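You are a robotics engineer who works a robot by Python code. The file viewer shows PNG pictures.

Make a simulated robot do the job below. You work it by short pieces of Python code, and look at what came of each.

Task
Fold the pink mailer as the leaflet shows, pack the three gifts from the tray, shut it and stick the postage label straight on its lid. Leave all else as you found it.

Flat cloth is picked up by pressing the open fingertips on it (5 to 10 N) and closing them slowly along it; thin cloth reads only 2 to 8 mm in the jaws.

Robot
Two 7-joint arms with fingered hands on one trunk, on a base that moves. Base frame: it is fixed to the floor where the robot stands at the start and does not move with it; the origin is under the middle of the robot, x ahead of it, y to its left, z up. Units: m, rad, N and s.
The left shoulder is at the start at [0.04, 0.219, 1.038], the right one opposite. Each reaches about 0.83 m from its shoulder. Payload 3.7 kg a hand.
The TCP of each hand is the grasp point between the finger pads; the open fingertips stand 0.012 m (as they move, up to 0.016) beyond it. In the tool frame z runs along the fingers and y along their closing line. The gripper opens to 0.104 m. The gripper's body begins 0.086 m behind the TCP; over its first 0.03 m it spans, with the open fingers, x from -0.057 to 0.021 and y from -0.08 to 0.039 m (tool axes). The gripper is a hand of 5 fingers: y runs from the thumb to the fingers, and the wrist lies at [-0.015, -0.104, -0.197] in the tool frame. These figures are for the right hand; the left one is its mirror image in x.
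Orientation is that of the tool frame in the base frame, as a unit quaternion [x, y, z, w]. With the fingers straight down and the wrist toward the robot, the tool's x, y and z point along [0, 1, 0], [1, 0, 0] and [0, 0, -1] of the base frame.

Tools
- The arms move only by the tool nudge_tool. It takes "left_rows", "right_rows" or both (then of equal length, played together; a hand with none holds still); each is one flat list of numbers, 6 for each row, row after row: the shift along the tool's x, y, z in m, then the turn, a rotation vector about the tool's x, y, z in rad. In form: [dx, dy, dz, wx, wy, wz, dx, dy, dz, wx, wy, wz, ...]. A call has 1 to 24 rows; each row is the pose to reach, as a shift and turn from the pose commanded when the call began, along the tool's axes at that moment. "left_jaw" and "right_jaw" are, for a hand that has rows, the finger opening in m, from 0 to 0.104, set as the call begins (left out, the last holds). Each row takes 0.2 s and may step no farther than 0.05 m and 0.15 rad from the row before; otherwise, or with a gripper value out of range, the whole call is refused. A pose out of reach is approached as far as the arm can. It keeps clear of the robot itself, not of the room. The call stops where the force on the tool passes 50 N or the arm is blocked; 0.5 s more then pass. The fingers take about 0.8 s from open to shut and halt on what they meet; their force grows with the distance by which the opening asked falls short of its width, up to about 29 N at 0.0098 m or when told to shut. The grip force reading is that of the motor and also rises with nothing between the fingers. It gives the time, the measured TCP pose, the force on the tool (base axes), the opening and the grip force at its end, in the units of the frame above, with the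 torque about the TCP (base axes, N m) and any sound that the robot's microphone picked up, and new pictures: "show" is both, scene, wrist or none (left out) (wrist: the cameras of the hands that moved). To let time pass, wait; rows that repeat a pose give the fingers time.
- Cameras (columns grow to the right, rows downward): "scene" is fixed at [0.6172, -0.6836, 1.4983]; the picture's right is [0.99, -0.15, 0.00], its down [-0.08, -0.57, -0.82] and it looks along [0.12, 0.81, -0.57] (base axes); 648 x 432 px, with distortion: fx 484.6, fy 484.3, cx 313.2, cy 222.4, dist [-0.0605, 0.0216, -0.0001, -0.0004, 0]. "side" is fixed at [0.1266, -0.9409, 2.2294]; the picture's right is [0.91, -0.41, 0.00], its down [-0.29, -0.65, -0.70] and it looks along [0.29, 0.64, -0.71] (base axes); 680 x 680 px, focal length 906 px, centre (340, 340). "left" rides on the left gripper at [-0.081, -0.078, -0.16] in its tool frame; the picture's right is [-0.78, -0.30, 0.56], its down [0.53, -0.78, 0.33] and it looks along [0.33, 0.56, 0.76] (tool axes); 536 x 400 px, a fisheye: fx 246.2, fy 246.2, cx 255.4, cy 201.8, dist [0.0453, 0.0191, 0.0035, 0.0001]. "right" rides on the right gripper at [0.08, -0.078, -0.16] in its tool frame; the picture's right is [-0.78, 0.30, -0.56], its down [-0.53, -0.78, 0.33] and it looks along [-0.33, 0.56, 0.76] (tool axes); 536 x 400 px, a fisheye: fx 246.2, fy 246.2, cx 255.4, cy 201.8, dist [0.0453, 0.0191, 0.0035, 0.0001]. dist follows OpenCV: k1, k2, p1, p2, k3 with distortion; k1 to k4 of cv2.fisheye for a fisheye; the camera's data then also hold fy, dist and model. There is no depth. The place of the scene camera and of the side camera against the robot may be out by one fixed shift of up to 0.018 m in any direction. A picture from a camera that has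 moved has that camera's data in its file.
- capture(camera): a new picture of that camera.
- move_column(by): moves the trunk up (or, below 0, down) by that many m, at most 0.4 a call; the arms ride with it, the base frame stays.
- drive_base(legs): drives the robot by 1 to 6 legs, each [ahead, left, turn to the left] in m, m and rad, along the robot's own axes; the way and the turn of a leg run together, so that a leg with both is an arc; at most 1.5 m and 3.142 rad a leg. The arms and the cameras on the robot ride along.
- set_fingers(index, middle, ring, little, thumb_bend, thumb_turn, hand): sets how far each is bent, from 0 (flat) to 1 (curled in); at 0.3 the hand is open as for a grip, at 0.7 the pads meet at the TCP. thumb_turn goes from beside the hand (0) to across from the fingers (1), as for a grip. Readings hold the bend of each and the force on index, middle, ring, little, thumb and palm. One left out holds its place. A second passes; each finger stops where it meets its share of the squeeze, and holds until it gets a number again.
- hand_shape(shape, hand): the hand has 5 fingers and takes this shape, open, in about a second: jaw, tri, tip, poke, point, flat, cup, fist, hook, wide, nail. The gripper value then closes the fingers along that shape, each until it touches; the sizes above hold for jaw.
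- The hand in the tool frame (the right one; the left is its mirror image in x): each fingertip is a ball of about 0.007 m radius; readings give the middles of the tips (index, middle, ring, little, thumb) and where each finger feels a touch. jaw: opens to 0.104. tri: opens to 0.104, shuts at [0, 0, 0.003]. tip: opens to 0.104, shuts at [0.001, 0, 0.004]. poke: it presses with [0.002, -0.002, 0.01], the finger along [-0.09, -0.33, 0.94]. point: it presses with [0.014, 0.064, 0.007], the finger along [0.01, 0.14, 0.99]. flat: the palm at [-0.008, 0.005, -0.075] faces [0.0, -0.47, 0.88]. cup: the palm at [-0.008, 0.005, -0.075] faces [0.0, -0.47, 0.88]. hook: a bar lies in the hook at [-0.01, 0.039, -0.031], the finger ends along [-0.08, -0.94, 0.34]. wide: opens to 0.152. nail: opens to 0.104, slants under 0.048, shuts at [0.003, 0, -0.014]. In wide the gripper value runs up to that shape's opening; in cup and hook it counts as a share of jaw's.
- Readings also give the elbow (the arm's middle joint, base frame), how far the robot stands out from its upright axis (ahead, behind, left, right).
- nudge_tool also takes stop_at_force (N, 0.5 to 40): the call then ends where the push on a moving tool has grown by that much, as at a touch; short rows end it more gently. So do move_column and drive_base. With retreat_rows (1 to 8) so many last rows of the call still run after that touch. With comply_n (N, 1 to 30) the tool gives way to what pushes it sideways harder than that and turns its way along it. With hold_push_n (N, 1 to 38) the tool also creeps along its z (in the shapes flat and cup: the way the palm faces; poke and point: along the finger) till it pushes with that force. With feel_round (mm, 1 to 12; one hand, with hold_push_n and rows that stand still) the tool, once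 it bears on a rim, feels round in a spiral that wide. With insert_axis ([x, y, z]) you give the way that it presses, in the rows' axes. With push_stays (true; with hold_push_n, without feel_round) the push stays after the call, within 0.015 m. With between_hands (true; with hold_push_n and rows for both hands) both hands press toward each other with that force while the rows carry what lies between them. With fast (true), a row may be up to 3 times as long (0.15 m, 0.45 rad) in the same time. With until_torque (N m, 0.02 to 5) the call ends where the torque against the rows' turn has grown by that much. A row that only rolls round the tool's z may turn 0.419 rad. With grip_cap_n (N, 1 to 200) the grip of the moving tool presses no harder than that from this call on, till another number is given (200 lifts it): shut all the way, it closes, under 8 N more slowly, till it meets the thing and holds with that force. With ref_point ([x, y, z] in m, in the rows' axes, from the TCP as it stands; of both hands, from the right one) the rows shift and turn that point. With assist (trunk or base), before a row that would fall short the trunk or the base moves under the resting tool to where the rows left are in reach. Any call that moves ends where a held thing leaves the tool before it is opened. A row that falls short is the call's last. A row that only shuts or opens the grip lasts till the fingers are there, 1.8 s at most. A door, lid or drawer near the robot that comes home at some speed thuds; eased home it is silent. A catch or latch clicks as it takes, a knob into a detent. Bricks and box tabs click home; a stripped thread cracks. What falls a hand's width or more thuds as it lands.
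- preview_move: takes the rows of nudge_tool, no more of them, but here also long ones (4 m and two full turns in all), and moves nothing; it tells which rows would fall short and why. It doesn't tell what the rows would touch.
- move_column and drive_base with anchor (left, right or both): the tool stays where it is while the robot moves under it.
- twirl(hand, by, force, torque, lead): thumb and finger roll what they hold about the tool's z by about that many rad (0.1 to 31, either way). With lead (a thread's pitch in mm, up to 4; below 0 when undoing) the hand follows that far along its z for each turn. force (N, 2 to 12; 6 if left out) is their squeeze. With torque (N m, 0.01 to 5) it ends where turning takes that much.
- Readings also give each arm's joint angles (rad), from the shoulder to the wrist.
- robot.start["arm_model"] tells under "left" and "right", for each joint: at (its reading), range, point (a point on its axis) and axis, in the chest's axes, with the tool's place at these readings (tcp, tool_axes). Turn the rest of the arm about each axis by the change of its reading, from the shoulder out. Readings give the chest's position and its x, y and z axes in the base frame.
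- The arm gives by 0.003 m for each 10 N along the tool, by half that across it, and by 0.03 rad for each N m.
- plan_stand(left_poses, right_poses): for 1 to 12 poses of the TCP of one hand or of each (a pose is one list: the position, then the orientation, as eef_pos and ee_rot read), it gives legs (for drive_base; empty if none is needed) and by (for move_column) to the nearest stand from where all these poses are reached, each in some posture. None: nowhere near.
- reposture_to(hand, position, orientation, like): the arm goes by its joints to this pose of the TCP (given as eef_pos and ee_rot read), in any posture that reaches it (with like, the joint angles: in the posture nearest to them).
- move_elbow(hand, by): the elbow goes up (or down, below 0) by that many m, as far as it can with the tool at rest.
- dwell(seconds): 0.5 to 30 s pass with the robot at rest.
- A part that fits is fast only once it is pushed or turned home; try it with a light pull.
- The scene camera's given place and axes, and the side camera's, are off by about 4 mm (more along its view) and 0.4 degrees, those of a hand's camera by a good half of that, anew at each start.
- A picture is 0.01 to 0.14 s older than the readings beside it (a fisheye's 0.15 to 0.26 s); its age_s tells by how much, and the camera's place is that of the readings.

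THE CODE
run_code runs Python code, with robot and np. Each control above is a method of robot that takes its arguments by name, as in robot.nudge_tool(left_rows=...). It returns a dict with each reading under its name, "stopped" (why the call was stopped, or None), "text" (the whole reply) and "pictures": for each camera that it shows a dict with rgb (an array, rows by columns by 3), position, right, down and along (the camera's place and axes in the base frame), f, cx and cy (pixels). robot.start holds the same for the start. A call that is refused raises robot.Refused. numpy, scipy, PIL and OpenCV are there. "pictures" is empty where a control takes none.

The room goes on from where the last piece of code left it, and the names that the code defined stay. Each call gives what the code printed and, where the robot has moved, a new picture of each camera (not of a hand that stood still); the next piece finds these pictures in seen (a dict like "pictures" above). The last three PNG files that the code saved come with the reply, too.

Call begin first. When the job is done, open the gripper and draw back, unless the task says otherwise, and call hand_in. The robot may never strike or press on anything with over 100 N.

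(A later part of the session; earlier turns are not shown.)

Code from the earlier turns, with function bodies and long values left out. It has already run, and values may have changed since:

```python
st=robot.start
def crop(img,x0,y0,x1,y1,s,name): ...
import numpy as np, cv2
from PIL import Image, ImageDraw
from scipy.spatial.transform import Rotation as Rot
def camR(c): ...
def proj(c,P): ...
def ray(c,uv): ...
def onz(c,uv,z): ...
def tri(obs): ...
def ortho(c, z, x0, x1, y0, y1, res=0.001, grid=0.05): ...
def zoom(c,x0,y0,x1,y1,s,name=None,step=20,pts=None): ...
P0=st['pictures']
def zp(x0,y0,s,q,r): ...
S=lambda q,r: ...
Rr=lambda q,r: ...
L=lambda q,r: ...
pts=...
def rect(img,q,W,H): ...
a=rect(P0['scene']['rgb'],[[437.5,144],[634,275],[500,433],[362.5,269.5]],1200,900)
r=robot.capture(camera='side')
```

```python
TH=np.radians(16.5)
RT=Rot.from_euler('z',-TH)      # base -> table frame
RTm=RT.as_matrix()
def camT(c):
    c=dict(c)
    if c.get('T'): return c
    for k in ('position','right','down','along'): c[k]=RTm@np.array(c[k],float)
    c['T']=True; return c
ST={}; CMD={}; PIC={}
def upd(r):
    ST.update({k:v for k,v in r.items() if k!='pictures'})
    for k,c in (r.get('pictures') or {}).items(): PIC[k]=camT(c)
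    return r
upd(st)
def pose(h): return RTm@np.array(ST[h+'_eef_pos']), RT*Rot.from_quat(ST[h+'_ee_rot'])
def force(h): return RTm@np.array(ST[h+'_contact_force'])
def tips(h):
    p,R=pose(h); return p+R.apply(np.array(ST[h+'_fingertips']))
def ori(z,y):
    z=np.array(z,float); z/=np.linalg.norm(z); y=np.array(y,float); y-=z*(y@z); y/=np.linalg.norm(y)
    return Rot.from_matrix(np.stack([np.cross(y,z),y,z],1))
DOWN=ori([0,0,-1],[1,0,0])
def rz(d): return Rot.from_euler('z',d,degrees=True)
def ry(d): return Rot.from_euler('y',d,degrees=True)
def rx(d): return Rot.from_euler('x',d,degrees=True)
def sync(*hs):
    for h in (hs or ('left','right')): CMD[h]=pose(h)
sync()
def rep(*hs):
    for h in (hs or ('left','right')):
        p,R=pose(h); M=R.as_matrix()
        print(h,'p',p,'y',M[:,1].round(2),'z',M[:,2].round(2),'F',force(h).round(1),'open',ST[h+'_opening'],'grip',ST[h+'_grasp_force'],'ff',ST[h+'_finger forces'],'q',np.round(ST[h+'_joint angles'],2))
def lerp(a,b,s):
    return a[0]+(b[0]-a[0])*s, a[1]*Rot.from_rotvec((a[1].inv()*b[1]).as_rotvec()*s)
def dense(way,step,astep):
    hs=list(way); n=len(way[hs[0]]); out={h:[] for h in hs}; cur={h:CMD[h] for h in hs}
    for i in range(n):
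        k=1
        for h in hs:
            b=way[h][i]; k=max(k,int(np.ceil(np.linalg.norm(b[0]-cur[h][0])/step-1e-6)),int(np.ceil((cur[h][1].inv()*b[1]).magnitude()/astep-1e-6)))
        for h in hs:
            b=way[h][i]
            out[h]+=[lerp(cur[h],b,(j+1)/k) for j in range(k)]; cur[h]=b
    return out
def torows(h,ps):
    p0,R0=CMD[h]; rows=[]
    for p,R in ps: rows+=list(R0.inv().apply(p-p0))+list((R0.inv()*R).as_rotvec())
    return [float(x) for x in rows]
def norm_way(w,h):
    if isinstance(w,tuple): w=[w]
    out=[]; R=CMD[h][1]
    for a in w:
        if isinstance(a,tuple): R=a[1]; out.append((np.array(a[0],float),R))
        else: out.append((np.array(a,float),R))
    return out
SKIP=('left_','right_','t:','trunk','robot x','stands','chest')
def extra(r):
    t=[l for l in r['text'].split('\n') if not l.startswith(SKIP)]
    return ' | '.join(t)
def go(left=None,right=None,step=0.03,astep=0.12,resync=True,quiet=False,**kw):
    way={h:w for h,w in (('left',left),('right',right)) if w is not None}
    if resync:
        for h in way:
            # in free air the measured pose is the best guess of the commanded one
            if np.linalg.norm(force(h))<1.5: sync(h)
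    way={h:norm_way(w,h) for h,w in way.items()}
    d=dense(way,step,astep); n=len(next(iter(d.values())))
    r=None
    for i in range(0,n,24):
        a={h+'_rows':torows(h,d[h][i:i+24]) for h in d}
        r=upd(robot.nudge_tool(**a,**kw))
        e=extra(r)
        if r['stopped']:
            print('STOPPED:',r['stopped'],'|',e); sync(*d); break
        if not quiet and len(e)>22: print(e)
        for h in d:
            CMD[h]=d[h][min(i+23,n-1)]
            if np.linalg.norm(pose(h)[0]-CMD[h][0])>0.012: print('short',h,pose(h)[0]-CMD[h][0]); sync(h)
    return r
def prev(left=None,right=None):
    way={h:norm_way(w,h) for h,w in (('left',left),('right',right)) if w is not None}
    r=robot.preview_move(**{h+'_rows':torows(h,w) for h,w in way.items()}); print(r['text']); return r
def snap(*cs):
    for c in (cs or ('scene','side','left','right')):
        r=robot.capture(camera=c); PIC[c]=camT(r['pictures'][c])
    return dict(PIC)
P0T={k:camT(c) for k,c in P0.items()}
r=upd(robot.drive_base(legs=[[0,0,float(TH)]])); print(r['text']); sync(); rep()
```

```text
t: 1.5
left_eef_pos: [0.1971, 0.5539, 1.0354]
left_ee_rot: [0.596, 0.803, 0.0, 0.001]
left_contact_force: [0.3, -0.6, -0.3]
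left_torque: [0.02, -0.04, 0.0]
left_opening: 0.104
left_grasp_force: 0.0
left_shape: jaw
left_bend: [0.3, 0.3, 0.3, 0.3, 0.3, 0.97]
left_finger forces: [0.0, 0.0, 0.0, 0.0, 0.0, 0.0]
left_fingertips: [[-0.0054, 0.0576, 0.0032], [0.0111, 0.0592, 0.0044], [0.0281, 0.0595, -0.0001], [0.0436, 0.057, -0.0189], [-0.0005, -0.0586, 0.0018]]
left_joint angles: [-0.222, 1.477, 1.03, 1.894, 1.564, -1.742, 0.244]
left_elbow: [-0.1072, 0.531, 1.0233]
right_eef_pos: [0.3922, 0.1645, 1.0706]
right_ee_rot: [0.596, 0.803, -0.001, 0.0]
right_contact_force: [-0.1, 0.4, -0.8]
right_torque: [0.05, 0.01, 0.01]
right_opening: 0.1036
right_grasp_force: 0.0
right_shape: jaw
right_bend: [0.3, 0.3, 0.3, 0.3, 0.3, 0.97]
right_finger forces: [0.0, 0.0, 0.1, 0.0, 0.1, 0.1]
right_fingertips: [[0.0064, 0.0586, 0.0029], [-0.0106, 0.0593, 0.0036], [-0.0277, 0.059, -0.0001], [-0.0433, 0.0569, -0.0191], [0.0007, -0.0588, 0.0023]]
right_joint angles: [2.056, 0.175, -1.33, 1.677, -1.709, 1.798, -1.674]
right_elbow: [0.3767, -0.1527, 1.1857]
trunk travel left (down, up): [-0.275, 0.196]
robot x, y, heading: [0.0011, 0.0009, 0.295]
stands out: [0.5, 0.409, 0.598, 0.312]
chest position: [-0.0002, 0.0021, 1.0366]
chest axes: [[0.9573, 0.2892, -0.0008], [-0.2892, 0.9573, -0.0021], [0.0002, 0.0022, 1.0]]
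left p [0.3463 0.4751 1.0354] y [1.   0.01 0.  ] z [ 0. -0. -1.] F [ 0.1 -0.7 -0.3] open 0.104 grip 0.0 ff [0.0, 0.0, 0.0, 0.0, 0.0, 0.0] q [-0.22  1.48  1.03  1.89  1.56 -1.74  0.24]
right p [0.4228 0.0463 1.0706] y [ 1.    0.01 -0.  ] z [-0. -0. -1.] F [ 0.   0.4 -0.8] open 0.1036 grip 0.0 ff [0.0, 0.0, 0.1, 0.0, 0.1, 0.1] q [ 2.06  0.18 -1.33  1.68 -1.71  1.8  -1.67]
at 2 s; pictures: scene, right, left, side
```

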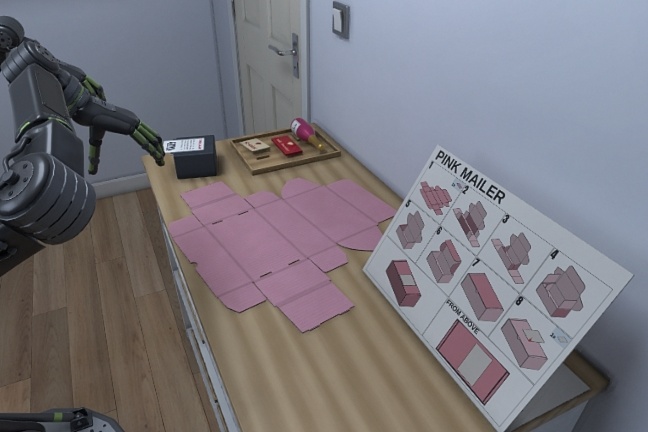

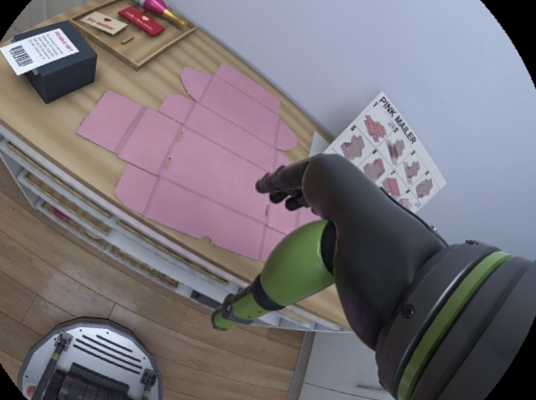

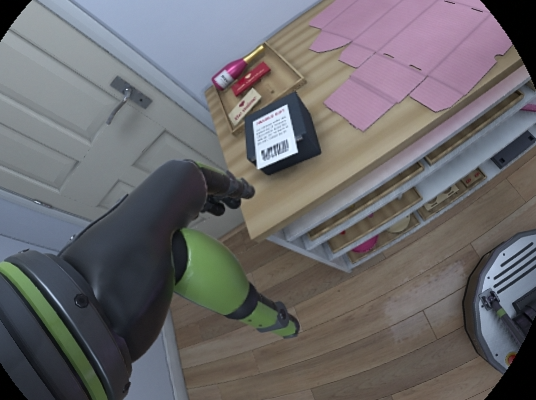

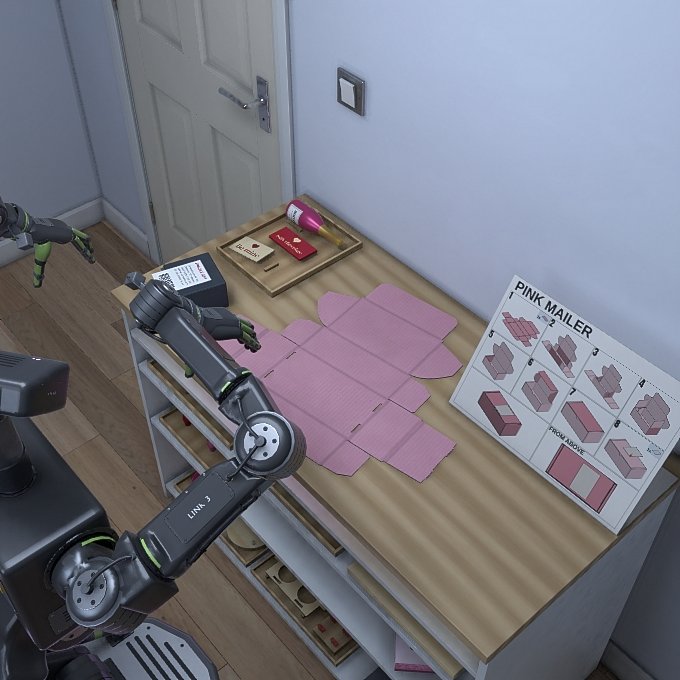

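```python
P1=snap()
FT={}
for b in [0,0.15,0.3,0.45,0.6,0.75,0.9,1.0]:
    r=upd(robot.set_fingers(hand='right',index=b,middle=b,ring=b,little=b,thumb_bend=0.0,thumb_turn=0.0))
    FT[b]=np.array(r['right_fingertips']); print(b,r['right_bend'],r['right_fingertips'])
r=upd(robot.set_fingers(hand='right',index=0,middle=0,ring=0,little=0))
TT={}
for tt in [0,0.5,0.97]:
  for tb in [0,0.3,0.6,1.0]:
    r=upd(robot.set_fingers(hand='right',thumb_bend=tb,thumb_turn=tt)); TT[(tt,tb)]=r['right_fingertips'][4]; print(tt,tb,r['right_bend'][4:],r['right_fingertips'][4])
for s in ['poke','point','flat','tip','hook','nail']:
    r=upd(robot.hand_shape(hand='right',shape=s)); print(s,r['right_bend'],r['right_fingertips'],r['right_opening'])
```

```text
0 [0.0, 0.01, 0.0, 0.04, 0.05, 0.44] [[0.0124, 0.0958, -0.0246], [-0.0098, 0.1053, -0.0192], [-0.0332, 0.0975, -0.0233], [-0.0522, 0.0732, -0.0318], [0.0768, -0.0701, -0.0342]]
0.15 [0.15, 0.15, 0.15, 0.13, 0.04, 0.04] [[0.0093, 0.079, -0.0084], [-0.0098, 0.0845, -0.003], [-0.0299, 0.0798, -0.0093], [-0.0471, 0.0684, -0.0265], [0.1062, -0.046, -0.0864]]
0.3 [0.31, 0.3, 0.3, 0.3, 0.0, 0.02] [[0.0058, 0.0587, 0.003], [-0.0109, 0.0588, 0.0044], [-0.0278, 0.0595, 0.0004], [-0.044, 0.056, -0.0189], [0.1069, -0.0468, -0.0901]]
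0.45 [0.43, 0.45, 0.45, 0.44, 0.0, 0.02] [[0.0057, 0.0407, 0.0053], [-0.011, 0.0393, 0.0043], [-0.0279, 0.0402, 0.0003], [-0.0437, 0.0427, -0.013], [0.1069, -0.0468, -0.0901]]
0.6 [0.6, 0.6, 0.6, 0.45, 0.0, 0.02] [[0.0059, 0.0198, 0.0037], [-0.0114, 0.0197, 0.0047], [-0.0283, 0.0214, -0.0004], [-0.0463, 0.0397, -0.0119], [0.1069, -0.0468, -0.0901]]
0.75 [0.75, 0.75, 0.75, 0.58, 0.0, 0.02] [[0.005, -0.004, -0.0035], [-0.0095, -0.0026, -0.0047], [-0.0263, -0.0045, -0.0092], [-0.0407, 0.0201, -0.0089], [0.1069, -0.0468, -0.0901]]
0.9 [0.82, 0.86, 0.86, 0.7, 0.0, 0.02] [[0.0058, -0.0151, -0.0186], [-0.0096, -0.0164, -0.0296], [-0.0237, -0.0195, -0.0323], [-0.0409, 0.0061, -0.0093], [0.1069, -0.0468, -0.0901]]
1.0 [0.9, 0.97, 0.97, 0.74, 0.0, 0.02] [[0.0034, -0.0176, -0.0371], [-0.0095, -0.0123, -0.0522], [-0.024, -0.0154, -0.0583], [-0.0396, -0.0063, -0.0148], [0.1069, -0.0468, -0.0901]]
0 0 [0.0, 0.02] [0.1069, -0.0468, -0.0901]
0 0.3 [0.29, 0.01] [0.1075, -0.0292, -0.0799]
0 0.6 [0.4, 0.12] [0.0964, 0.0049, -0.0663]
0 1.0 [1.0, 0.12] [0.0413, 0.0439, -0.0534]
0.5 0 [0.1, 0.38] [0.0812, -0.0675, -0.0366]
0.5 0.3 [0.31, 0.5] [0.0709, -0.0553, -0.0215]
0.5 0.6 [0.32, 0.49] [0.0688, -0.0362, -0.0137]
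0.5 1.0 [1.0, 0.25] [0.0322, 0.0361, -0.0373]
0.97 0 [0.07, 0.48] [0.0712, -0.071, -0.0295]
0.97 0.3 [0.32, 0.95] [0.0056, -0.06, 0.0009]
0.97 0.6 [0.32, 1.0] [0.0019, -0.0363, 0.0063]
0.97 1.0 [0.34, 0.86] [0.0073, 0.0171, -0.0037]
poke [0.68, 0.92, 0.92, 0.92, 1.0, 0.97] [[0.0021, 0.0071, 0.0044], [-0.0089, -0.0023, -0.0456], [-0.0248, -0.0068, -0.0497], [-0.0389, -0.0089, -0.0552], [0.0087, 0.0004, -0.0395]] 0.0
point [0.28, 0.96, 0.97, 0.96, 1.0, 0.61] [[0.0139, 0.0632, 0.0007], [-0.0106, -0.008, -0.0518], [-0.0255, -0.0111, -0.0589], [-0.0357, -0.0097, -0.0609], [0.0179, 0.0337, -0.0265]] 0.0
flat [0.01, 0.02, 0.08, 0.18, 0.34, 0.11] [[0.0122, 0.0948, -0.0234], [-0.0103, 0.1031, -0.0157], [-0.0325, 0.0889, -0.0157], [-0.0517, 0.0653, -0.0269], [0.0421, 0.0564, -0.0479]] 0.0959
tip [0.3, 0.9, 0.93, 0.92, 0.33, 0.9] [[0.0003, 0.0585, 0.0014], [-0.0082, -0.0041, -0.0418], [-0.0247, -0.0075, -0.0512], [-0.0395, -0.0092, -0.0561], [0.0091, -0.0512, 0.0041]] 0.0934
hook [0.56, 0.49, 0.56, 0.62, 0.74, 0.16] [[0.0075, 0.0358, -0.0145], [-0.0095, 0.0397, -0.0084], [-0.0278, 0.033, -0.0149], [-0.0471, 0.0249, -0.0288], [0.0496, 0.0499, -0.0433]] 0.0402
nail [0.32, 0.9, 0.93, 0.93, 0.32, 0.92] [[-0.0002, 0.0573, 0.0026], [-0.0084, -0.0017, -0.0422], [-0.0256, -0.0058, -0.0505], [-0.0372, -0.008, -0.0578], [0.0058, -0.0554, 0.0033]] 0.0939
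at 36 s; pictures: scene, side
```

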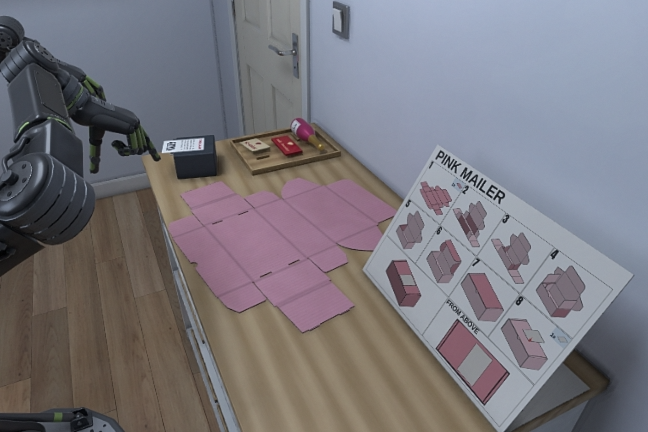

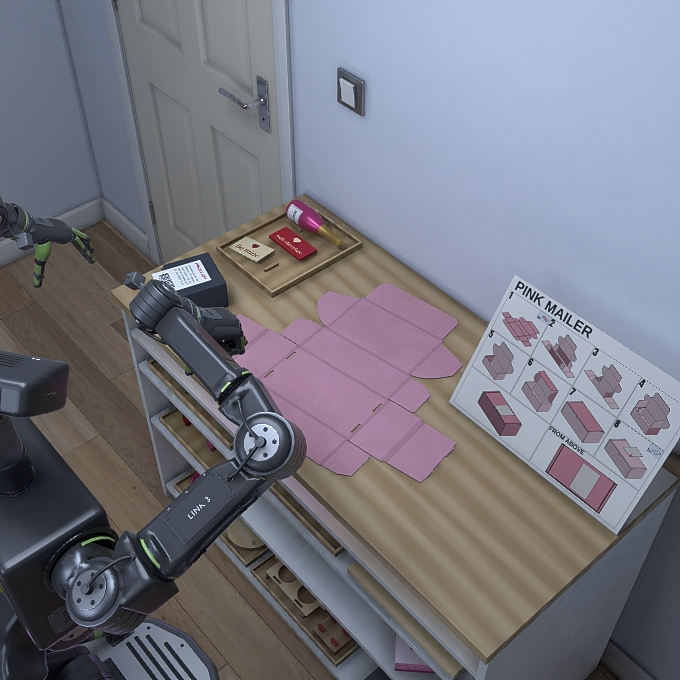

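```python
AM=st['arm_model']
def fk_chest(h,q,full=False):
    m=AM[h]; R=np.eye(3); t=np.zeros(3); pts=[]; axs=[]
    for i in range(7):
        a=np.array(m['axis'][i]); a=a/np.linalg.norm(a); p=np.array(m['point'][i])
        pts.append(R@p+t); axs.append(R@a)
        Ri=Rot.from_rotvec(a*(q[i]-m['at'][i])).as_matrix()
        t=R@(p-Ri@p)+t; R=R@Ri
    P=R@np.array(m['tcp'])+t; M=R@np.array(m['tool_axes']).T
    return (P,M,np.array(pts),np.array(axs)) if full else (P,M)
def chest(): return RTm@np.array(ST['chest position']), RTm@np.array(ST['chest axes']).T
def fk(h,q,full=False,ch=None):
    c,C=ch or chest(); o=fk_chest(h,q,True)
    if full: return c+C@o[0],C@o[1],c+o[2]@C.T,o[3]@C.T
    return c+C@o[0],C@o[1]
def ik(h,p,R,q0=None,ch=None,it=80,margin=0.05):
    q=np.array(ST[h+'_joint angles'] if q0 is None else q0,float); lo,hi=np.array(AM[h]['range']).T; Rm=R.as_matrix()
    for k in range(it):
        P,M,pts,axs=fk(h,q,True,ch)
        e=np.r_[p-P,0.3*Rot.from_matrix(Rm@M.T).as_rotvec()]
        if np.linalg.norm(e)<2e-4: break
        J=np.vstack([np.cross(axs,P-pts).T,0.3*axs.T])
        for _ in range(2):
            dq=J.T@np.linalg.solve(J@J.T+1e-3*np.eye(6),e)
            bl=((q<=lo+margin+1e-6)&(dq<0))|((q>=hi-margin-1e-6)&(dq>0))
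            if not bl.any(): break
            J[:,bl]=0
        dq*=min(1,0.3/max(1e-9,np.abs(dq).max())); q=np.clip(q+dq,lo+margin,hi-margin)
    return q,np.linalg.norm(e),pts
for h in ('left','right'):
    P,M,pts,axs=fk(h,ST[h+'_joint angles'],True); print(P,pose(h)[0]); print((pts-P)@M)
def jaw(h,w,n=3,**kw):
    return upd(robot.nudge_tool(**{h+'_rows':[0.0]*(6*n),h+'_jaw':float(w)},**kw))
ims=[]
for w in [0.07,0.045,0.03,0.015,0.0]:
    r=jaw('right',w,5); print(w,r['right_opening'],r['right_bend'],r['right_fingertips'][0],r['right_fingertips'][4]); snap('right','scene')
    if w in (0.045,0.015): ims+= [zoom(PIC['right'],170,130,370,330,2.5),zoom(PIC['scene'],70,85,170,185,5)]
def sheet(ims,name,cols=2):
    w=max(i.width for i in ims); h=max(i.height for i in ims); rows=(len(ims)+cols-1)//cols
    o=Image.new('RGB',(w*cols,h*rows))
    for k,i in enumerate(ims): o.paste(i,((k%cols)*w,(k//cols)*h))
    o.save(name)
sheet(ims,'a.png')
```

```text
[0.3466 0.472  1.0371] [0.3462 0.4754 1.0353]
[[-0.3207 -0.3086 -0.0013]
 [-0.2521 -0.3087 -0.0011]
 [-0.1574 -0.3108  0.0077]
 [ 0.0653 -0.302   0.0138]
 [ 0.0624 -0.2361 -0.0556]
 [ 0.0151 -0.1045 -0.1973]
 [ 0.015  -0.0714 -0.1533]]
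[0.4211 0.043  1.0735] [0.4227 0.0462 1.0727]
[[-0.1913 -0.3817  0.0354]
 [-0.2598 -0.3819  0.0353]
 [-0.2768 -0.2992 -0.0086]
 [-0.2972 -0.1054 -0.1169]
 [-0.2079 -0.0933 -0.1493]
 [-0.015  -0.1044 -0.1973]
 [-0.015  -0.0713 -0.1534]]
0.07 0.0703 [0.43, 0.93, 0.95, 0.96, 0.43, 1.0] [-0.0004, 0.0423, 0.0028] [0.001, -0.0421, 0.0014]
0.045 0.0433 [0.61, 0.93, 0.95, 0.96, 0.4, 1.0] [0.0015, 0.0304, -0.0132] [0.0006, -0.0296, -0.0137]
0.03 0.03 [0.71, 0.93, 0.95, 0.96, 0.5, 1.0] [0.0018, 0.0215, -0.0136] [0.0026, -0.0225, -0.0149]
0.015 0.014 [0.73, 0.93, 0.95, 0.96, 0.5, 1.0] [0.0033, 0.0148, -0.0134] [0.0031, -0.0144, -0.0157]
0.0 0.0 [0.77, 0.98, 0.99, 1.0, 0.52, 1.0] [0.0038, 0.003, -0.014] [0.0035, -0.0061, -0.0156]
at 45 s; pictures: scene, right, side, a.png
```

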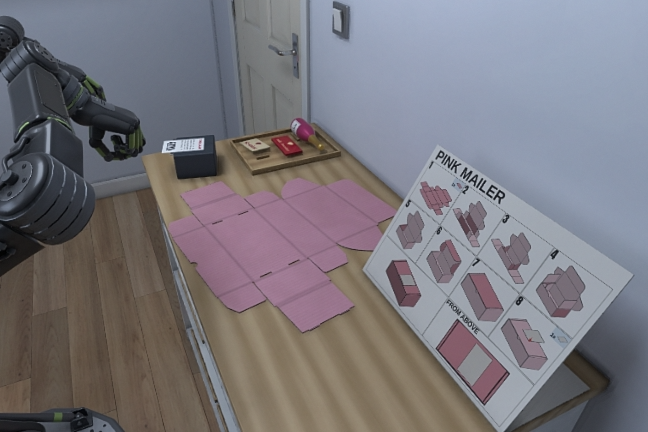

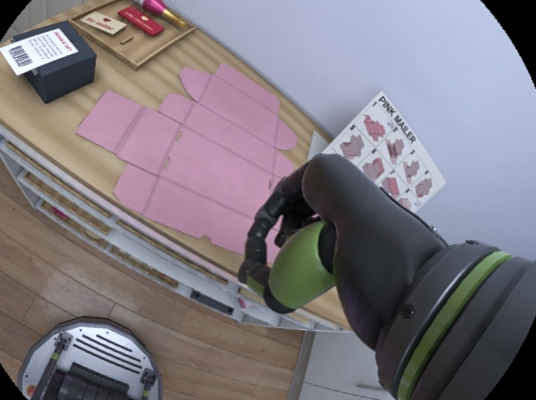

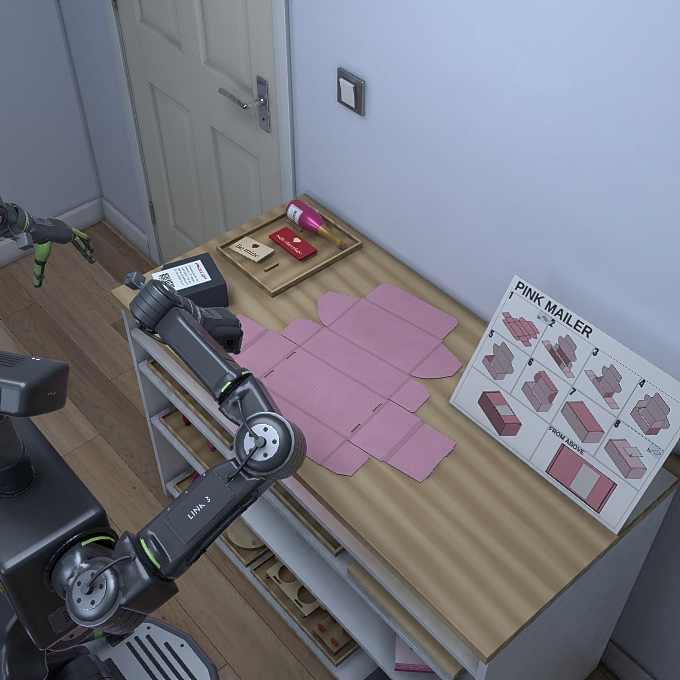

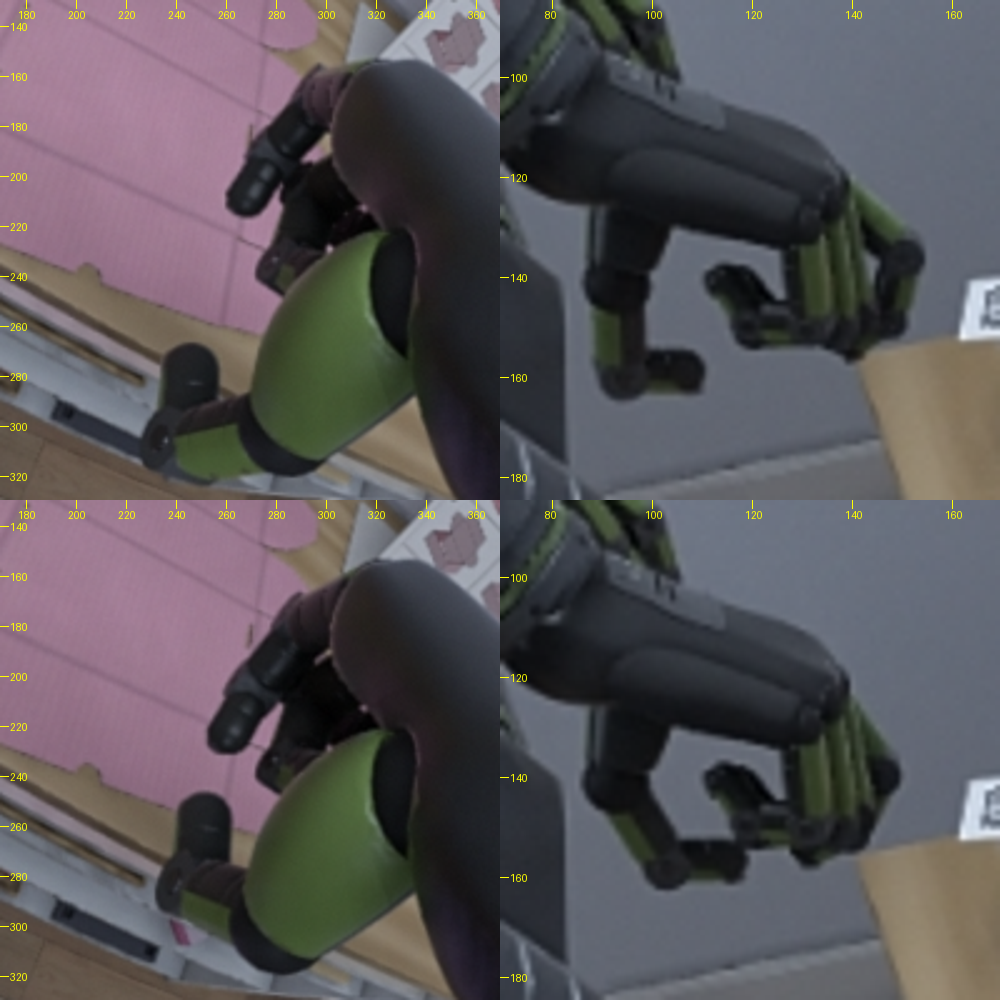

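```python
upd(robot.hand_shape(hand='right',shape='jaw'))
r=upd(robot.move_column(by=0.16)); sync(); rep()
go(right=[([0.55,-0.12,1.15],DOWN),([0.66,-0.15,0.99],DOWN)],left=[([0.48,0.33,1.15],DOWN),([0.60,0.22,1.0],DOWN)]); rep()
upd(robot.dwell(seconds=0.5)); P2=snap()
```

```text
left p [0.3482 0.4751 1.1946] y [ 1.    0.01 -0.  ] z [-0. -0. -1.] F [ 0.2 -0.5 -0.8] open 0.104 grip 0.1 ff [0.0, 0.0, 0.1, 0.0, 0.0, 0.1] q [-0.22  1.48  1.02  1.89  1.57 -1.74  0.25]
right p [0.4236 0.0458 1.2323] y [ 1.    0.01 -0.  ] z [-0. -0. -1.] F [-1.3  0.2  0.1] open 0.1035 grip 0.1 ff [0.1, 0.0, 0.0, 0.0, 0.0, 0.0] q [ 2.06  0.18 -1.33  1.68 -1.7   1.8  -1.67]
left joints allow a turn about the tool's z of: [0.524, -0.349] | right joints allow a turn about the tool's z of: [1.396, -0.349]
left p [0.5983 0.2209 1.0027] y [ 1. -0.  0.] z [ 0. -0. -1.] F [-0.4 -0.3  0. ] open 0.104 grip 0.1 ff [0.1, 0.0, 0.0, 0.1, 0.1, 0.1] q [-1.08  2.48  0.84  1.61  1.35 -0.75  1.09]
right p [ 0.6591 -0.151   0.9885] y [ 1.   -0.01 -0.  ] z [-0. -0. -1.] F [ 0.3 -0.2 -0.6] open 0.1035 grip 0.1 ff [0.0, 0.0, 0.1, 0.1, 0.0, 0.0] q [ 1.56  0.51 -1.59  1.28 -2.06  1.1  -2.24]
at 54 s; pictures: scene, right, left, side
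```

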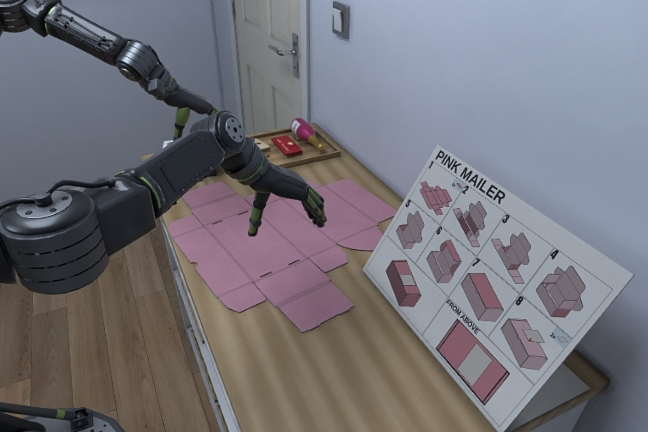

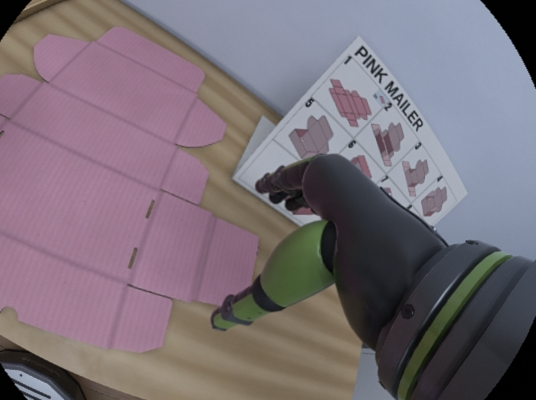

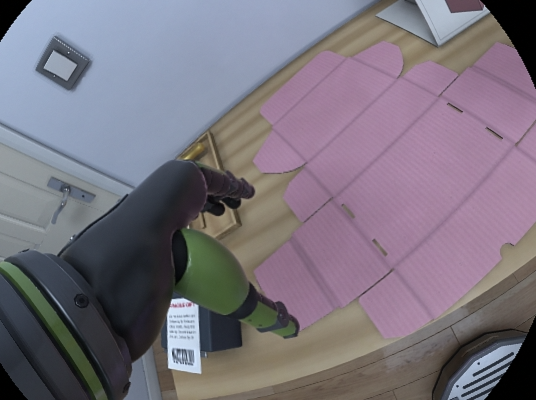

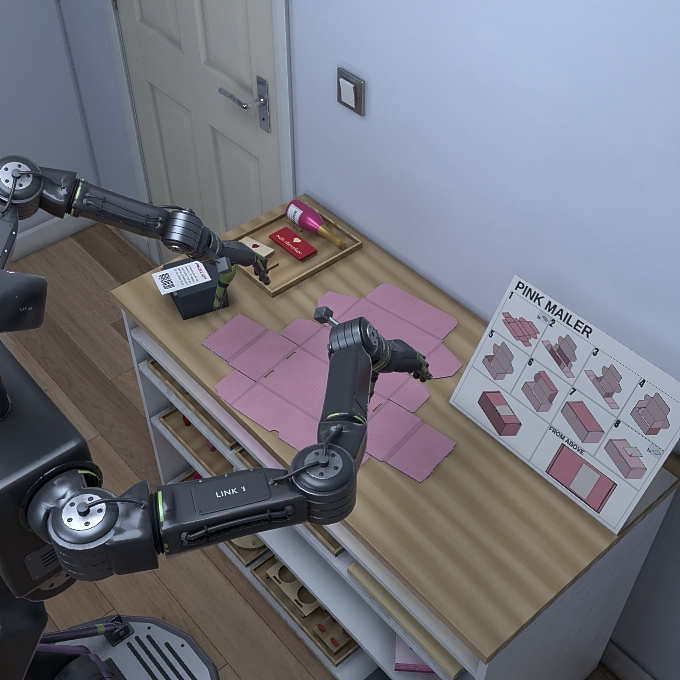

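```python
ortho(P2['right'],0.826,0.48,1.04,-0.30,0.25,0.0005).save('a.png')
ortho(P2['left'],0.826,0.44,1.0,-0.20,0.35,0.0005).save('b.png')
zoom(P2['right'],90,160,280,360,5,'c.png')
```

```text
at 54 s; pictures: a.png, b.png, c.png
```

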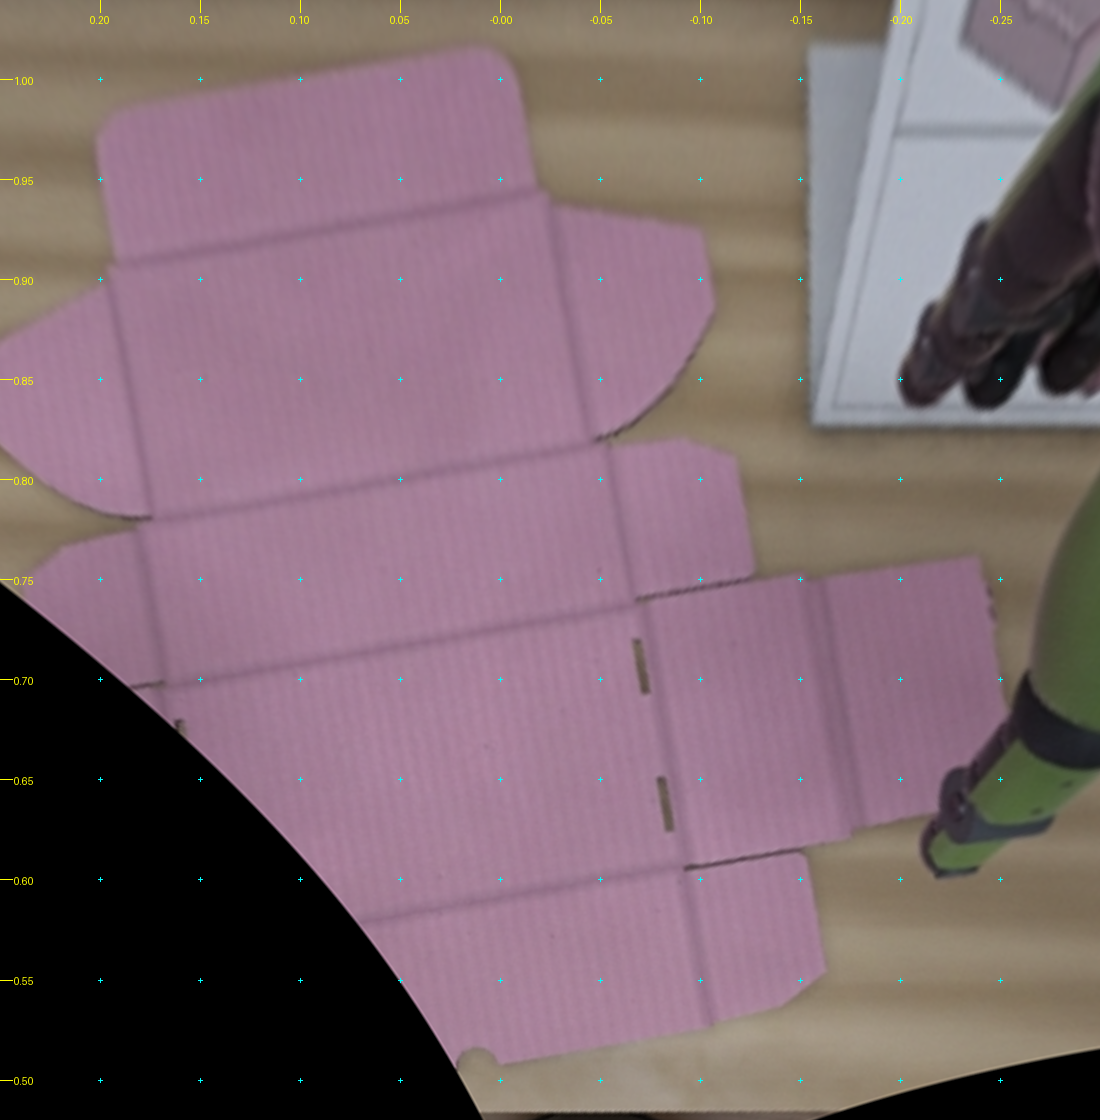

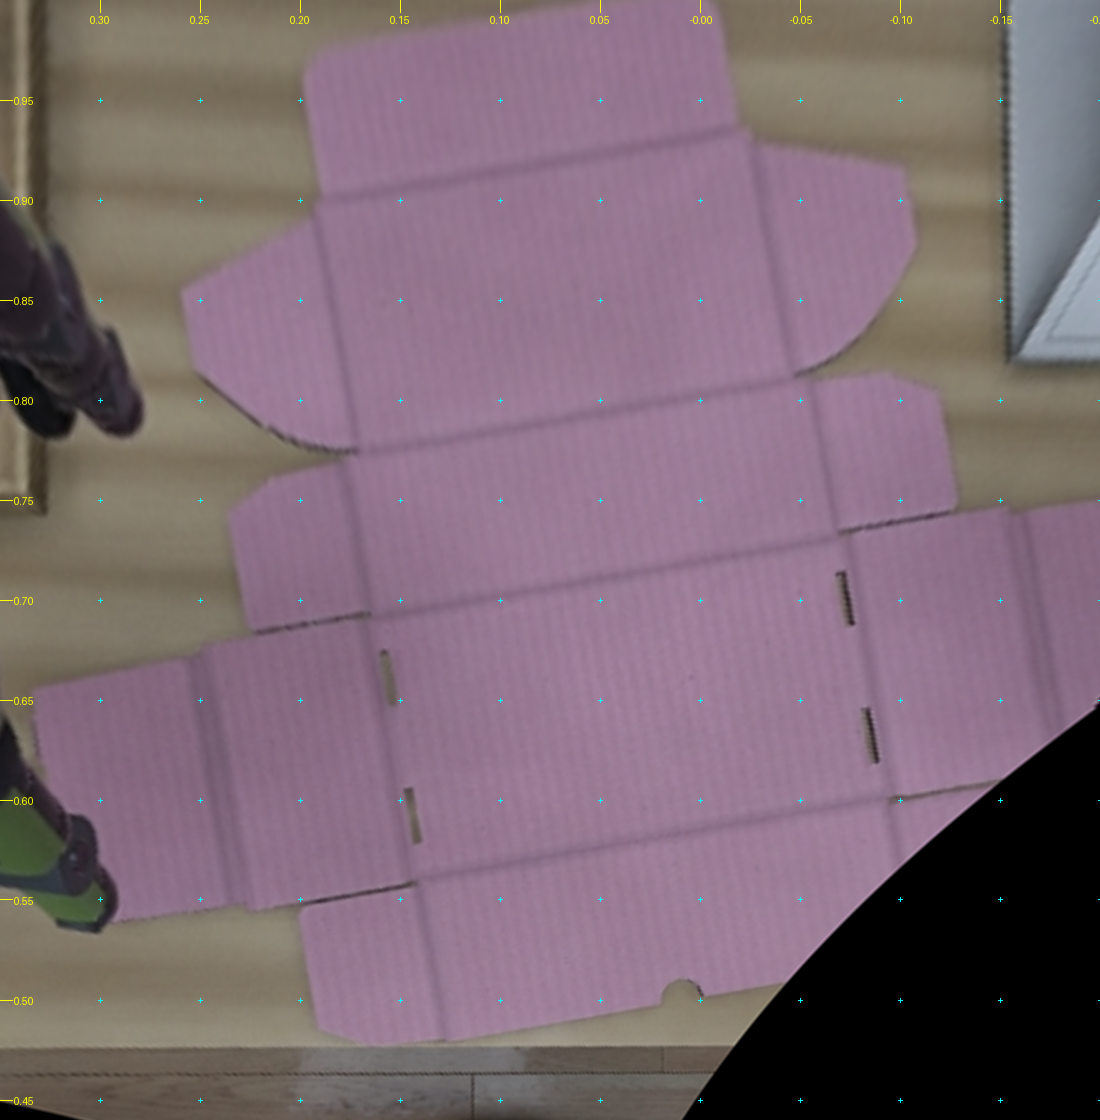

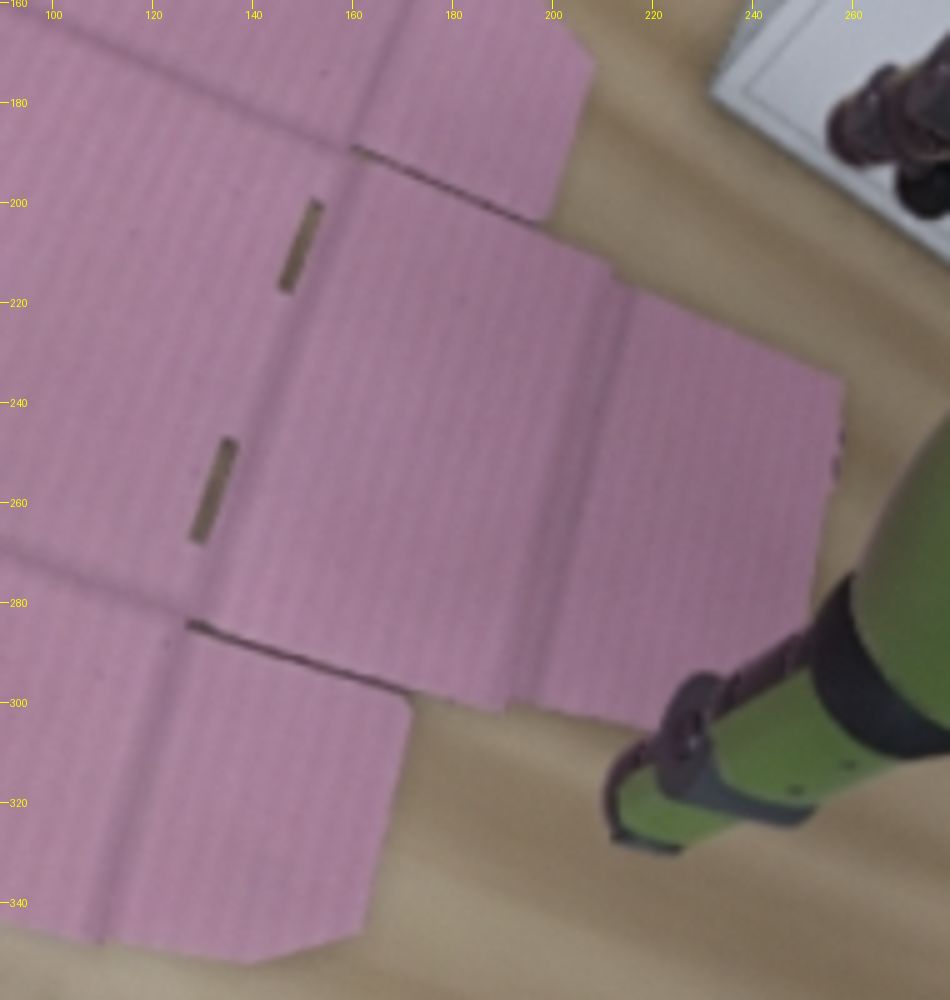

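```python
def opatch(c,P,half,res,z=None):
    n=int(half/res); g=np.arange(-n,n+1)*res
    X,Y=np.meshgrid(P[0]-g,P[1]-g,indexing='ij'); Q=np.stack([X.ravel(),Y.ravel(),np.full(X.size,P[2])],1)
    uv=proj(c,Q).astype(np.float32)
    H,W=c['rgb'].shape[:2]
    if uv.min()<2 or uv[:,0].max()>W-3 or uv[:,1].max()>H-3: return None
    return cv2.remap(c['rgb'],uv[:,0].reshape(X.shape),uv[:,1].reshape(X.shape),cv2.INTER_CUBIC)
def feat(im):
    f=im.astype(np.float32)+8
    a=np.log(f[...,0]*0.3+f[...,1]*0.5+f[...,2]*0.2); b=np.log(f[...,2]/f[...,1])
    return np.dstack([cv2.GaussianBlur(a,(0,0),2)-cv2.GaussianBlur(a,(0,0),14),cv2.GaussianBlur(b,(0,0),2)*0.7])
oL=lambda q,r:np.array([1.0-r*0.0005,0.35-q*0.0005,0.826])
oR=lambda q,r:np.array([1.04-r*0.0005,0.25-q*0.0005,0.826])
FE={'FL':('left',oL(415,882)),'BL':('left',oL(368,617)),'BR':('left',oL(845,535)),'FR':('right',oR(688,866)),
'sLB':('left',oL(388,677)),'sLF':('left',oL(412,815)),'sRB':('right',oR(641,666)),'sRF':('right',oR(665,804)),
'notch':('left',oL(682,980)),'tFL':('left',oL(300,905)),'tFL2':('left',oL(320,1030)),'tFR':('right',oR(805,852)),'tFR2':('right',oR(826,972)),
'tBR':('right',oR(755,576)),'tBR2':('right',oR(738,458)),'tBL':('left',oL(248,633)),'tBL2':('left',oL(228,512)),
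'inR':('right',oR(980,558)),'inL':('left',oL(35,688)),'wL':('left',oL(181,290)),'wR':('right',oR(703,228)),'lidR':('right',oR(540,190)),'lidL':('left',oL(320,200)),
'hR':('right',oR(600,441)),'hL':('left',oL(350,456)),'tuR':('right',oR(505,55)),'tuL':('left',oL(312,60))}
VIEWS=[('left',P2['left']),('right',P2['right']),('left',P0T['left']),('right',P0T['right']),('left',P1['left']),('right',P1['right']),('scene',P1['scene']),('side',P2['side']),('side',P1['side']),('side',P0T['side'])]
OBS=[]
res=0.0005
for k,(h,P) in FE.items():
    t=opatch(P2[h],P,0.014,res)
    if t is None: print(k,'no ref'); continue
    t=feat(t); s=k
    for vi,(n,c) in enumerate(VIEWS):
        off=np.array([-0.012,-0.003,0]) if n=='side' else np.zeros(3)
        im=opatch(c,P+off,0.028,res)
        if im is None: continue
        m=cv2.matchTemplate(feat(im),t,cv2.TM_CCOEFF_NORMED); _,mx,_,loc=cv2.minMaxLoc(m)
        cc=(m.shape[0]-1)/2
        if mx>0.78 and 0<loc[0]<m.shape[1]-1 and 0<loc[1]<m.shape[0]-1:
            Q=P+off+np.array([-(loc[1]-cc)*res,-(loc[0]-cc)*res,0]); OBS.append((k,vi,proj(c,Q)[0])); s+=' %d:(%.1f,%.1f)'%(vi,(Q-P)[0]*1e3,(Q-P)[1]*1e3)
    print(s)
```

```text
FL 0:(0.0,0.0) 2:(-2.0,3.0) 3:(5.5,4.0) 4:(-5.0,4.5) 5:(4.0,4.5) 6:(1.0,0.5) 7:(-8.0,-4.5)
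BL 0:(0.0,0.0) 2:(-2.5,3.0) 3:(5.5,4.0) 4:(-7.5,5.0) 5:(4.0,4.5) 6:(3.0,1.0) 7:(-8.0,-5.0) 8:(-8.0,-5.0) 9:(-8.0,-5.0)
BR 0:(0.0,0.0) 1:(6.5,1.5) 2:(-3.5,4.5) 3:(6.5,3.0) 6:(2.5,-2.0) 7:(-6.5,-6.0) 8:(-6.5,-6.0) 9:(-6.5,-6.0)
FR 1:(0.0,0.0) 2:(-8.5,2.5) 3:(0.0,1.0) 5:(-1.5,3.0) 6:(-5.5,-4.0) 8:(-13.0,-8.0) 9:(-13.0,-8.0)
sLB 0:(0.0,0.0) 2:(-3.5,2.0) 3:(5.0,4.0) 5:(3.0,4.5)
sLF 0:(0.0,0.0) 2:(-2.0,2.0) 3:(5.0,4.0) 4:(-6.0,3.5) 5:(4.5,4.5) 7:(-8.0,-3.5) 8:(-8.0,-3.5)
sRB 0:(-6.0,-2.5) 1:(0.0,0.0) 2:(-9.5,2.0) 3:(1.0,0.5) 6:(-4.0,-3.5) 7:(-12.0,-7.0) 8:(-13.0,-7.0) 9:(-13.0,-7.0)
sRF 0:(-6.5,-3.0) 1:(0.0,0.0) 2:(-8.5,2.0) 3:(0.0,0.5) 5:(-0.5,2.0) 6:(-5.0,-3.5) 8:(-13.0,-7.0) 9:(-13.0,-7.0)
notch 2:(-2.0,3.5) 3:(5.5,4.5) 4:(-4.5,6.5) 5:(4.5,5.5)
tFL 0:(0.0,0.0) 2:(-1.5,2.0) 3:(5.5,3.5) 4:(-4.5,3.5) 5:(4.0,4.5) 6:(1.5,1.0) 7:(-8.0,-4.0)
tFL2 0:(0.0,0.0) 2:(-2.0,1.0) 5:(3.5,3.5) 6:(1.5,2.0) 7:(-9.5,-5.5)
tFR 1:(0.0,0.0) 2:(-8.5,3.0) 3:(0.5,1.5) 6:(-5.5,-4.5) 8:(-12.5,-8.0) 9:(-12.5,-8.0)
tFR2 1:(0.0,0.0) 2:(-8.5,3.0) 3:(-0.5,1.0) 8:(-12.5,-7.5) 9:(-12.5,-7.5)
tBR 0:(-6.5,-1.5) 1:(0.0,0.0) 2:(-10.5,4.5) 3:(0.5,1.5) 6:(-3.5,-5.0) 7:(-12.5,-8.0) 8:(-12.5,-7.5) 9:(-12.5,-7.5)
tBR2 0:(-7.0,-1.5) 1:(0.0,0.0) 2:(-10.5,3.5) 3:(1.0,1.0) 6:(-1.0,-4.0) 7:(-12.0,-7.0) 8:(-12.0,-7.0) 9:(-12.0,-7.0)
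tBL 0:(0.0,0.0) 2:(-2.5,2.5) 3:(5.5,3.5) 4:(-7.0,4.0) 5:(3.5,4.5) 6:(3.0,1.0) 7:(-8.5,-5.0) 8:(-8.5,-5.0) 9:(-8.5,-5.0)
tBL2 0:(0.0,0.0) 2:(-2.0,2.0) 3:(6.5,4.0) 4:(-5.5,3.0) 5:(4.5,4.5) 6:(4.5,3.5) 7:(-7.5,-4.5) 8:(-7.5,-4.5) 9:(-8.0,-4.0)
inR 0:(-5.5,1.5) 1:(0.0,0.0) 3:(1.5,0.5) 6:(-3.5,-6.0) 7:(-12.0,-8.0) 8:(-12.0,-8.0) 9:(-12.0,-8.0)
inL 0:(0.5,-1.0) 2:(-2.0,1.5) 4:(-5.5,1.5) 5:(3.5,4.0) 6:(3.0,4.0) 7:(-8.5,-4.5) 9:(-8.5,-4.5)
wL 0:(0.0,0.0) 1:(7.0,3.5) 2:(-3.0,2.5) 3:(7.5,4.5) 4:(-9.5,4.0) 5:(5.0,5.5) 6:(6.5,4.0) 7:(-7.0,-4.0) 8:(-7.0,-4.0) 9:(-7.0,-4.0)
wR 0:(-8.5,-1.0) 1:(0.0,0.0) 2:(-12.5,4.0) 3:(1.5,1.0) 5:(0.0,3.5)
lidR 0:(-9.0,-1.5) 1:(0.0,0.0) 2:(-13.5,3.5) 3:(1.0,1.0) 5:(-1.5,3.5) 6:(0.0,-3.5) 7:(-13.0,-7.5) 8:(-13.0,-7.5) 9:(-13.0,-7.5)
lidL 0:(0.0,0.0) 1:(7.5,3.0) 2:(-4.0,3.5) 3:(8.0,4.5) 4:(-12.0,6.0) 5:(5.0,6.0) 6:(8.0,2.5) 7:(-6.5,-4.5) 8:(-6.5,-4.5) 9:(-6.5,-4.5)
hR 0:(-7.0,-1.5) 1:(0.0,0.0) 2:(-11.5,3.5) 3:(0.0,1.0) 5:(-1.5,3.0) 6:(-2.5,-4.5) 8:(-13.0,-7.5) 9:(-13.0,-7.5)
hL 0:(0.0,0.0) 1:(6.0,2.5) 2:(-3.0,3.5) 3:(6.0,4.5) 4:(-9.0,6.5) 5:(4.0,5.5) 6:(3.5,1.5) 8:(-7.5,-4.5) 9:(-7.5,-4.5)
tuR 0:(-10.0,-2.0) 1:(0.0,0.0) 3:(1.5,1.0) 5:(-1.5,2.5) 7:(-13.5,-7.5) 8:(-13.5,-7.5) 9:(-13.5,-7.5)
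tuL 0:(0.0,0.0) 1:(8.5,3.5) 2:(-3.0,3.0) 3:(10.0,4.5) 4:(-12.0,5.5) 5:(6.5,6.0) 6:(9.5,3.5) 7:(-5.5,-4.5) 8:(-5.5,-4.5) 9:(-5.5,-4.5)
at 54 s; pictures: none, as the robot has not moved
```

```python
import itertools
qr=np.array(ST['right_joint angles']); Pr,Mr=fk_chest('right',qr)
Sm=np.diag([1,-1,1]); 
for s in itertools.product([1,-1],repeat=3):
  for add in (0,np.pi):
    q=qr*np.array([1,1,-1,1,*s]); q[6]+=add; P,M=fk_chest('left',q)
    if np.linalg.norm(P-Sm@Pr)<0.03: print(s,add,P,Sm@Pr,np.abs(M[:,1:]-(Sm@Mr)[:,1:]).max())
for q0 in ([1.0,0.6,1.0,1.4,1.8,-1.1,1.8],[0.6,0.5,0.6,1.4,1.8,-1.1,1.2],[1.5,0.5,1.5,1.3,2.0,-1.1,2.2],[0.6,0.5,0.3,1.4,0,1.1,0]):
    q,e,pts=ik('left',np.array([0.55,0.25,1.05]),DOWN,q0); print(q,e,pts[3])
print(ST['left_elbow'],ST['right_elbow'],ST['chest position'],ST['trunk travel left (down, up)'])
```

```text
[ 0.924   0.6    -0.4251  1.8109  0.6744 -1.782   0.4938] 1.56668584826162e-05 [0.2649 0.3913 1.0534]
[ 1.0006  0.7107 -0.5811  1.8111  0.7883 -1.6912  0.5965] 3.656567671062265e-05 [0.2587 0.4175 1.08  ]
[ 2.3451 -0.3514  2.5156  1.7511  1.6043  0.7159  1.7902] 0.02378838345403799 [0.2708 0.1201 1.3983]
[ 0.8475  0.3921 -0.1989  1.8118  0.4499 -1.908   0.2875] 0.00019607482843607283 [0.2753 0.3367 1.019 ]
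[0.1483, 0.468, 1.3079] [0.4165, -0.2493, 1.1955] [0.0039, 0.0018, 1.1988] [-0.435, 0.036]
at 54 s; pictures: none, as the robot has not moved
```

```python
for s in itertools.product([1,-1],repeat=7):
    q=qr*np.array(s); P,M=fk_chest('left',q)
    if np.linalg.norm(P-Sm@Pr)<0.03: print(s,P,Sm@Pr,np.abs(M[:,1:]-(Sm@Mr)[:,1:]).max())
for q0 in ([1.0,0.6,-1.0,1.4,-1.8,1.5,-2.2],[1.0,0.6,-1.0,1.4,1.2,-1.5,1.0]):
  for h,y in (('left',0.25),('right',-0.25)):
    q,e,pts=ik(h,np.array([0.55,y,1.05]),DOWN,q0); print(h,q,e,pts[3])
```

```text
(1, 1, 1, 1, 1, 1, 1) [ 0.6551  0.1532 -0.2068] [ 0.6549  0.1572 -0.2074] 0.004510165078498095
left [ 1.2619  0.8936 -0.9932  1.8117 -2.1528  1.4765 -2.3712] 2.527278108018034e-05 [0.2464 0.4554 1.1457]
right [ 1.2634  0.9005 -0.9936  1.8213 -2.1549  1.4851 -2.3611] 2.6745618948225977e-05 [ 0.2495 -0.4577  1.1447]
left [ 1.2423  0.8848 -0.9653  1.8112  0.978  -1.4896  0.7615] 2.9309955132678898e-05 [0.2472 0.4537 1.1415]
right [ 1.2439  0.892  -0.9652  1.8212  0.9763 -1.4987  0.7715] 3.07707463909503e-05 [ 0.2502 -0.4561  1.1406]
at 54 s; pictures: none, as the robot has not moved
```

```python
def repost(h,p,R,like=None):
    kw={} if like is None else {'like':[float(x) for x in like]}
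    r=upd(robot.reposture_to(hand=h,position=[float(x) for x in RTm.T@np.array(p)],orientation=[float(x) for x in (RT.inv()*R).as_quat()],**kw)); sync(h); print(extra(r)); return r
go(right=[([0.5,-0.25,1.13],DOWN)],left=[([0.5,0.25,1.13],DOWN)])
for h,y in (('left',0.25),('right',-0.25)):
    q,e,pts=ik(h,np.array([0.5,y,1.13]),DOWN,[1.3,0.9,-1.1,1.8,1.0,-1.4,0.8]); print(q,e)
    try: repost(h,[0.5,y,1.13],DOWN,q)
    except robot.Refused as ex: print(ex)
rep()
```

```text
left joints allow a turn about the tool's z of: [2.269, -1.396] | right joints allow a turn about the tool's z of: [2.618, -0.524]
[ 1.4741  0.9648 -0.9993  1.9283  1.1772 -1.6366  0.8282] 2.5474121512610145e-05

[ 1.4797  0.9655 -0.9981  1.9417  1.1762 -1.6532  0.8446] 2.7207557094520687e-05

left p [0.4992 0.2503 1.1299] y [ 1. -0.  0.] z [ 0.  0. -1.] F [-0.  -0.1  0.5] open 0.104 grip 0.1 ff [0.0, 0.0, 0.0, 0.1, 0.0, 0.1] q [ 1.46  0.94 -0.96  1.93  1.17 -1.67  0.83]
right p [ 0.498  -0.25    1.1313] y [ 1. -0. -0.] z [-0.  0. -1.] F [-0.3 -0.6 -0.1] open 0.1036 grip 0.1 ff [0.0, 0.0, 0.0, 0.1, 0.0, 0.0] q [ 1.48  0.96 -0.98  1.94  1.18 -1.67  0.84]
at 66 s; pictures: scene, right, left, side
```

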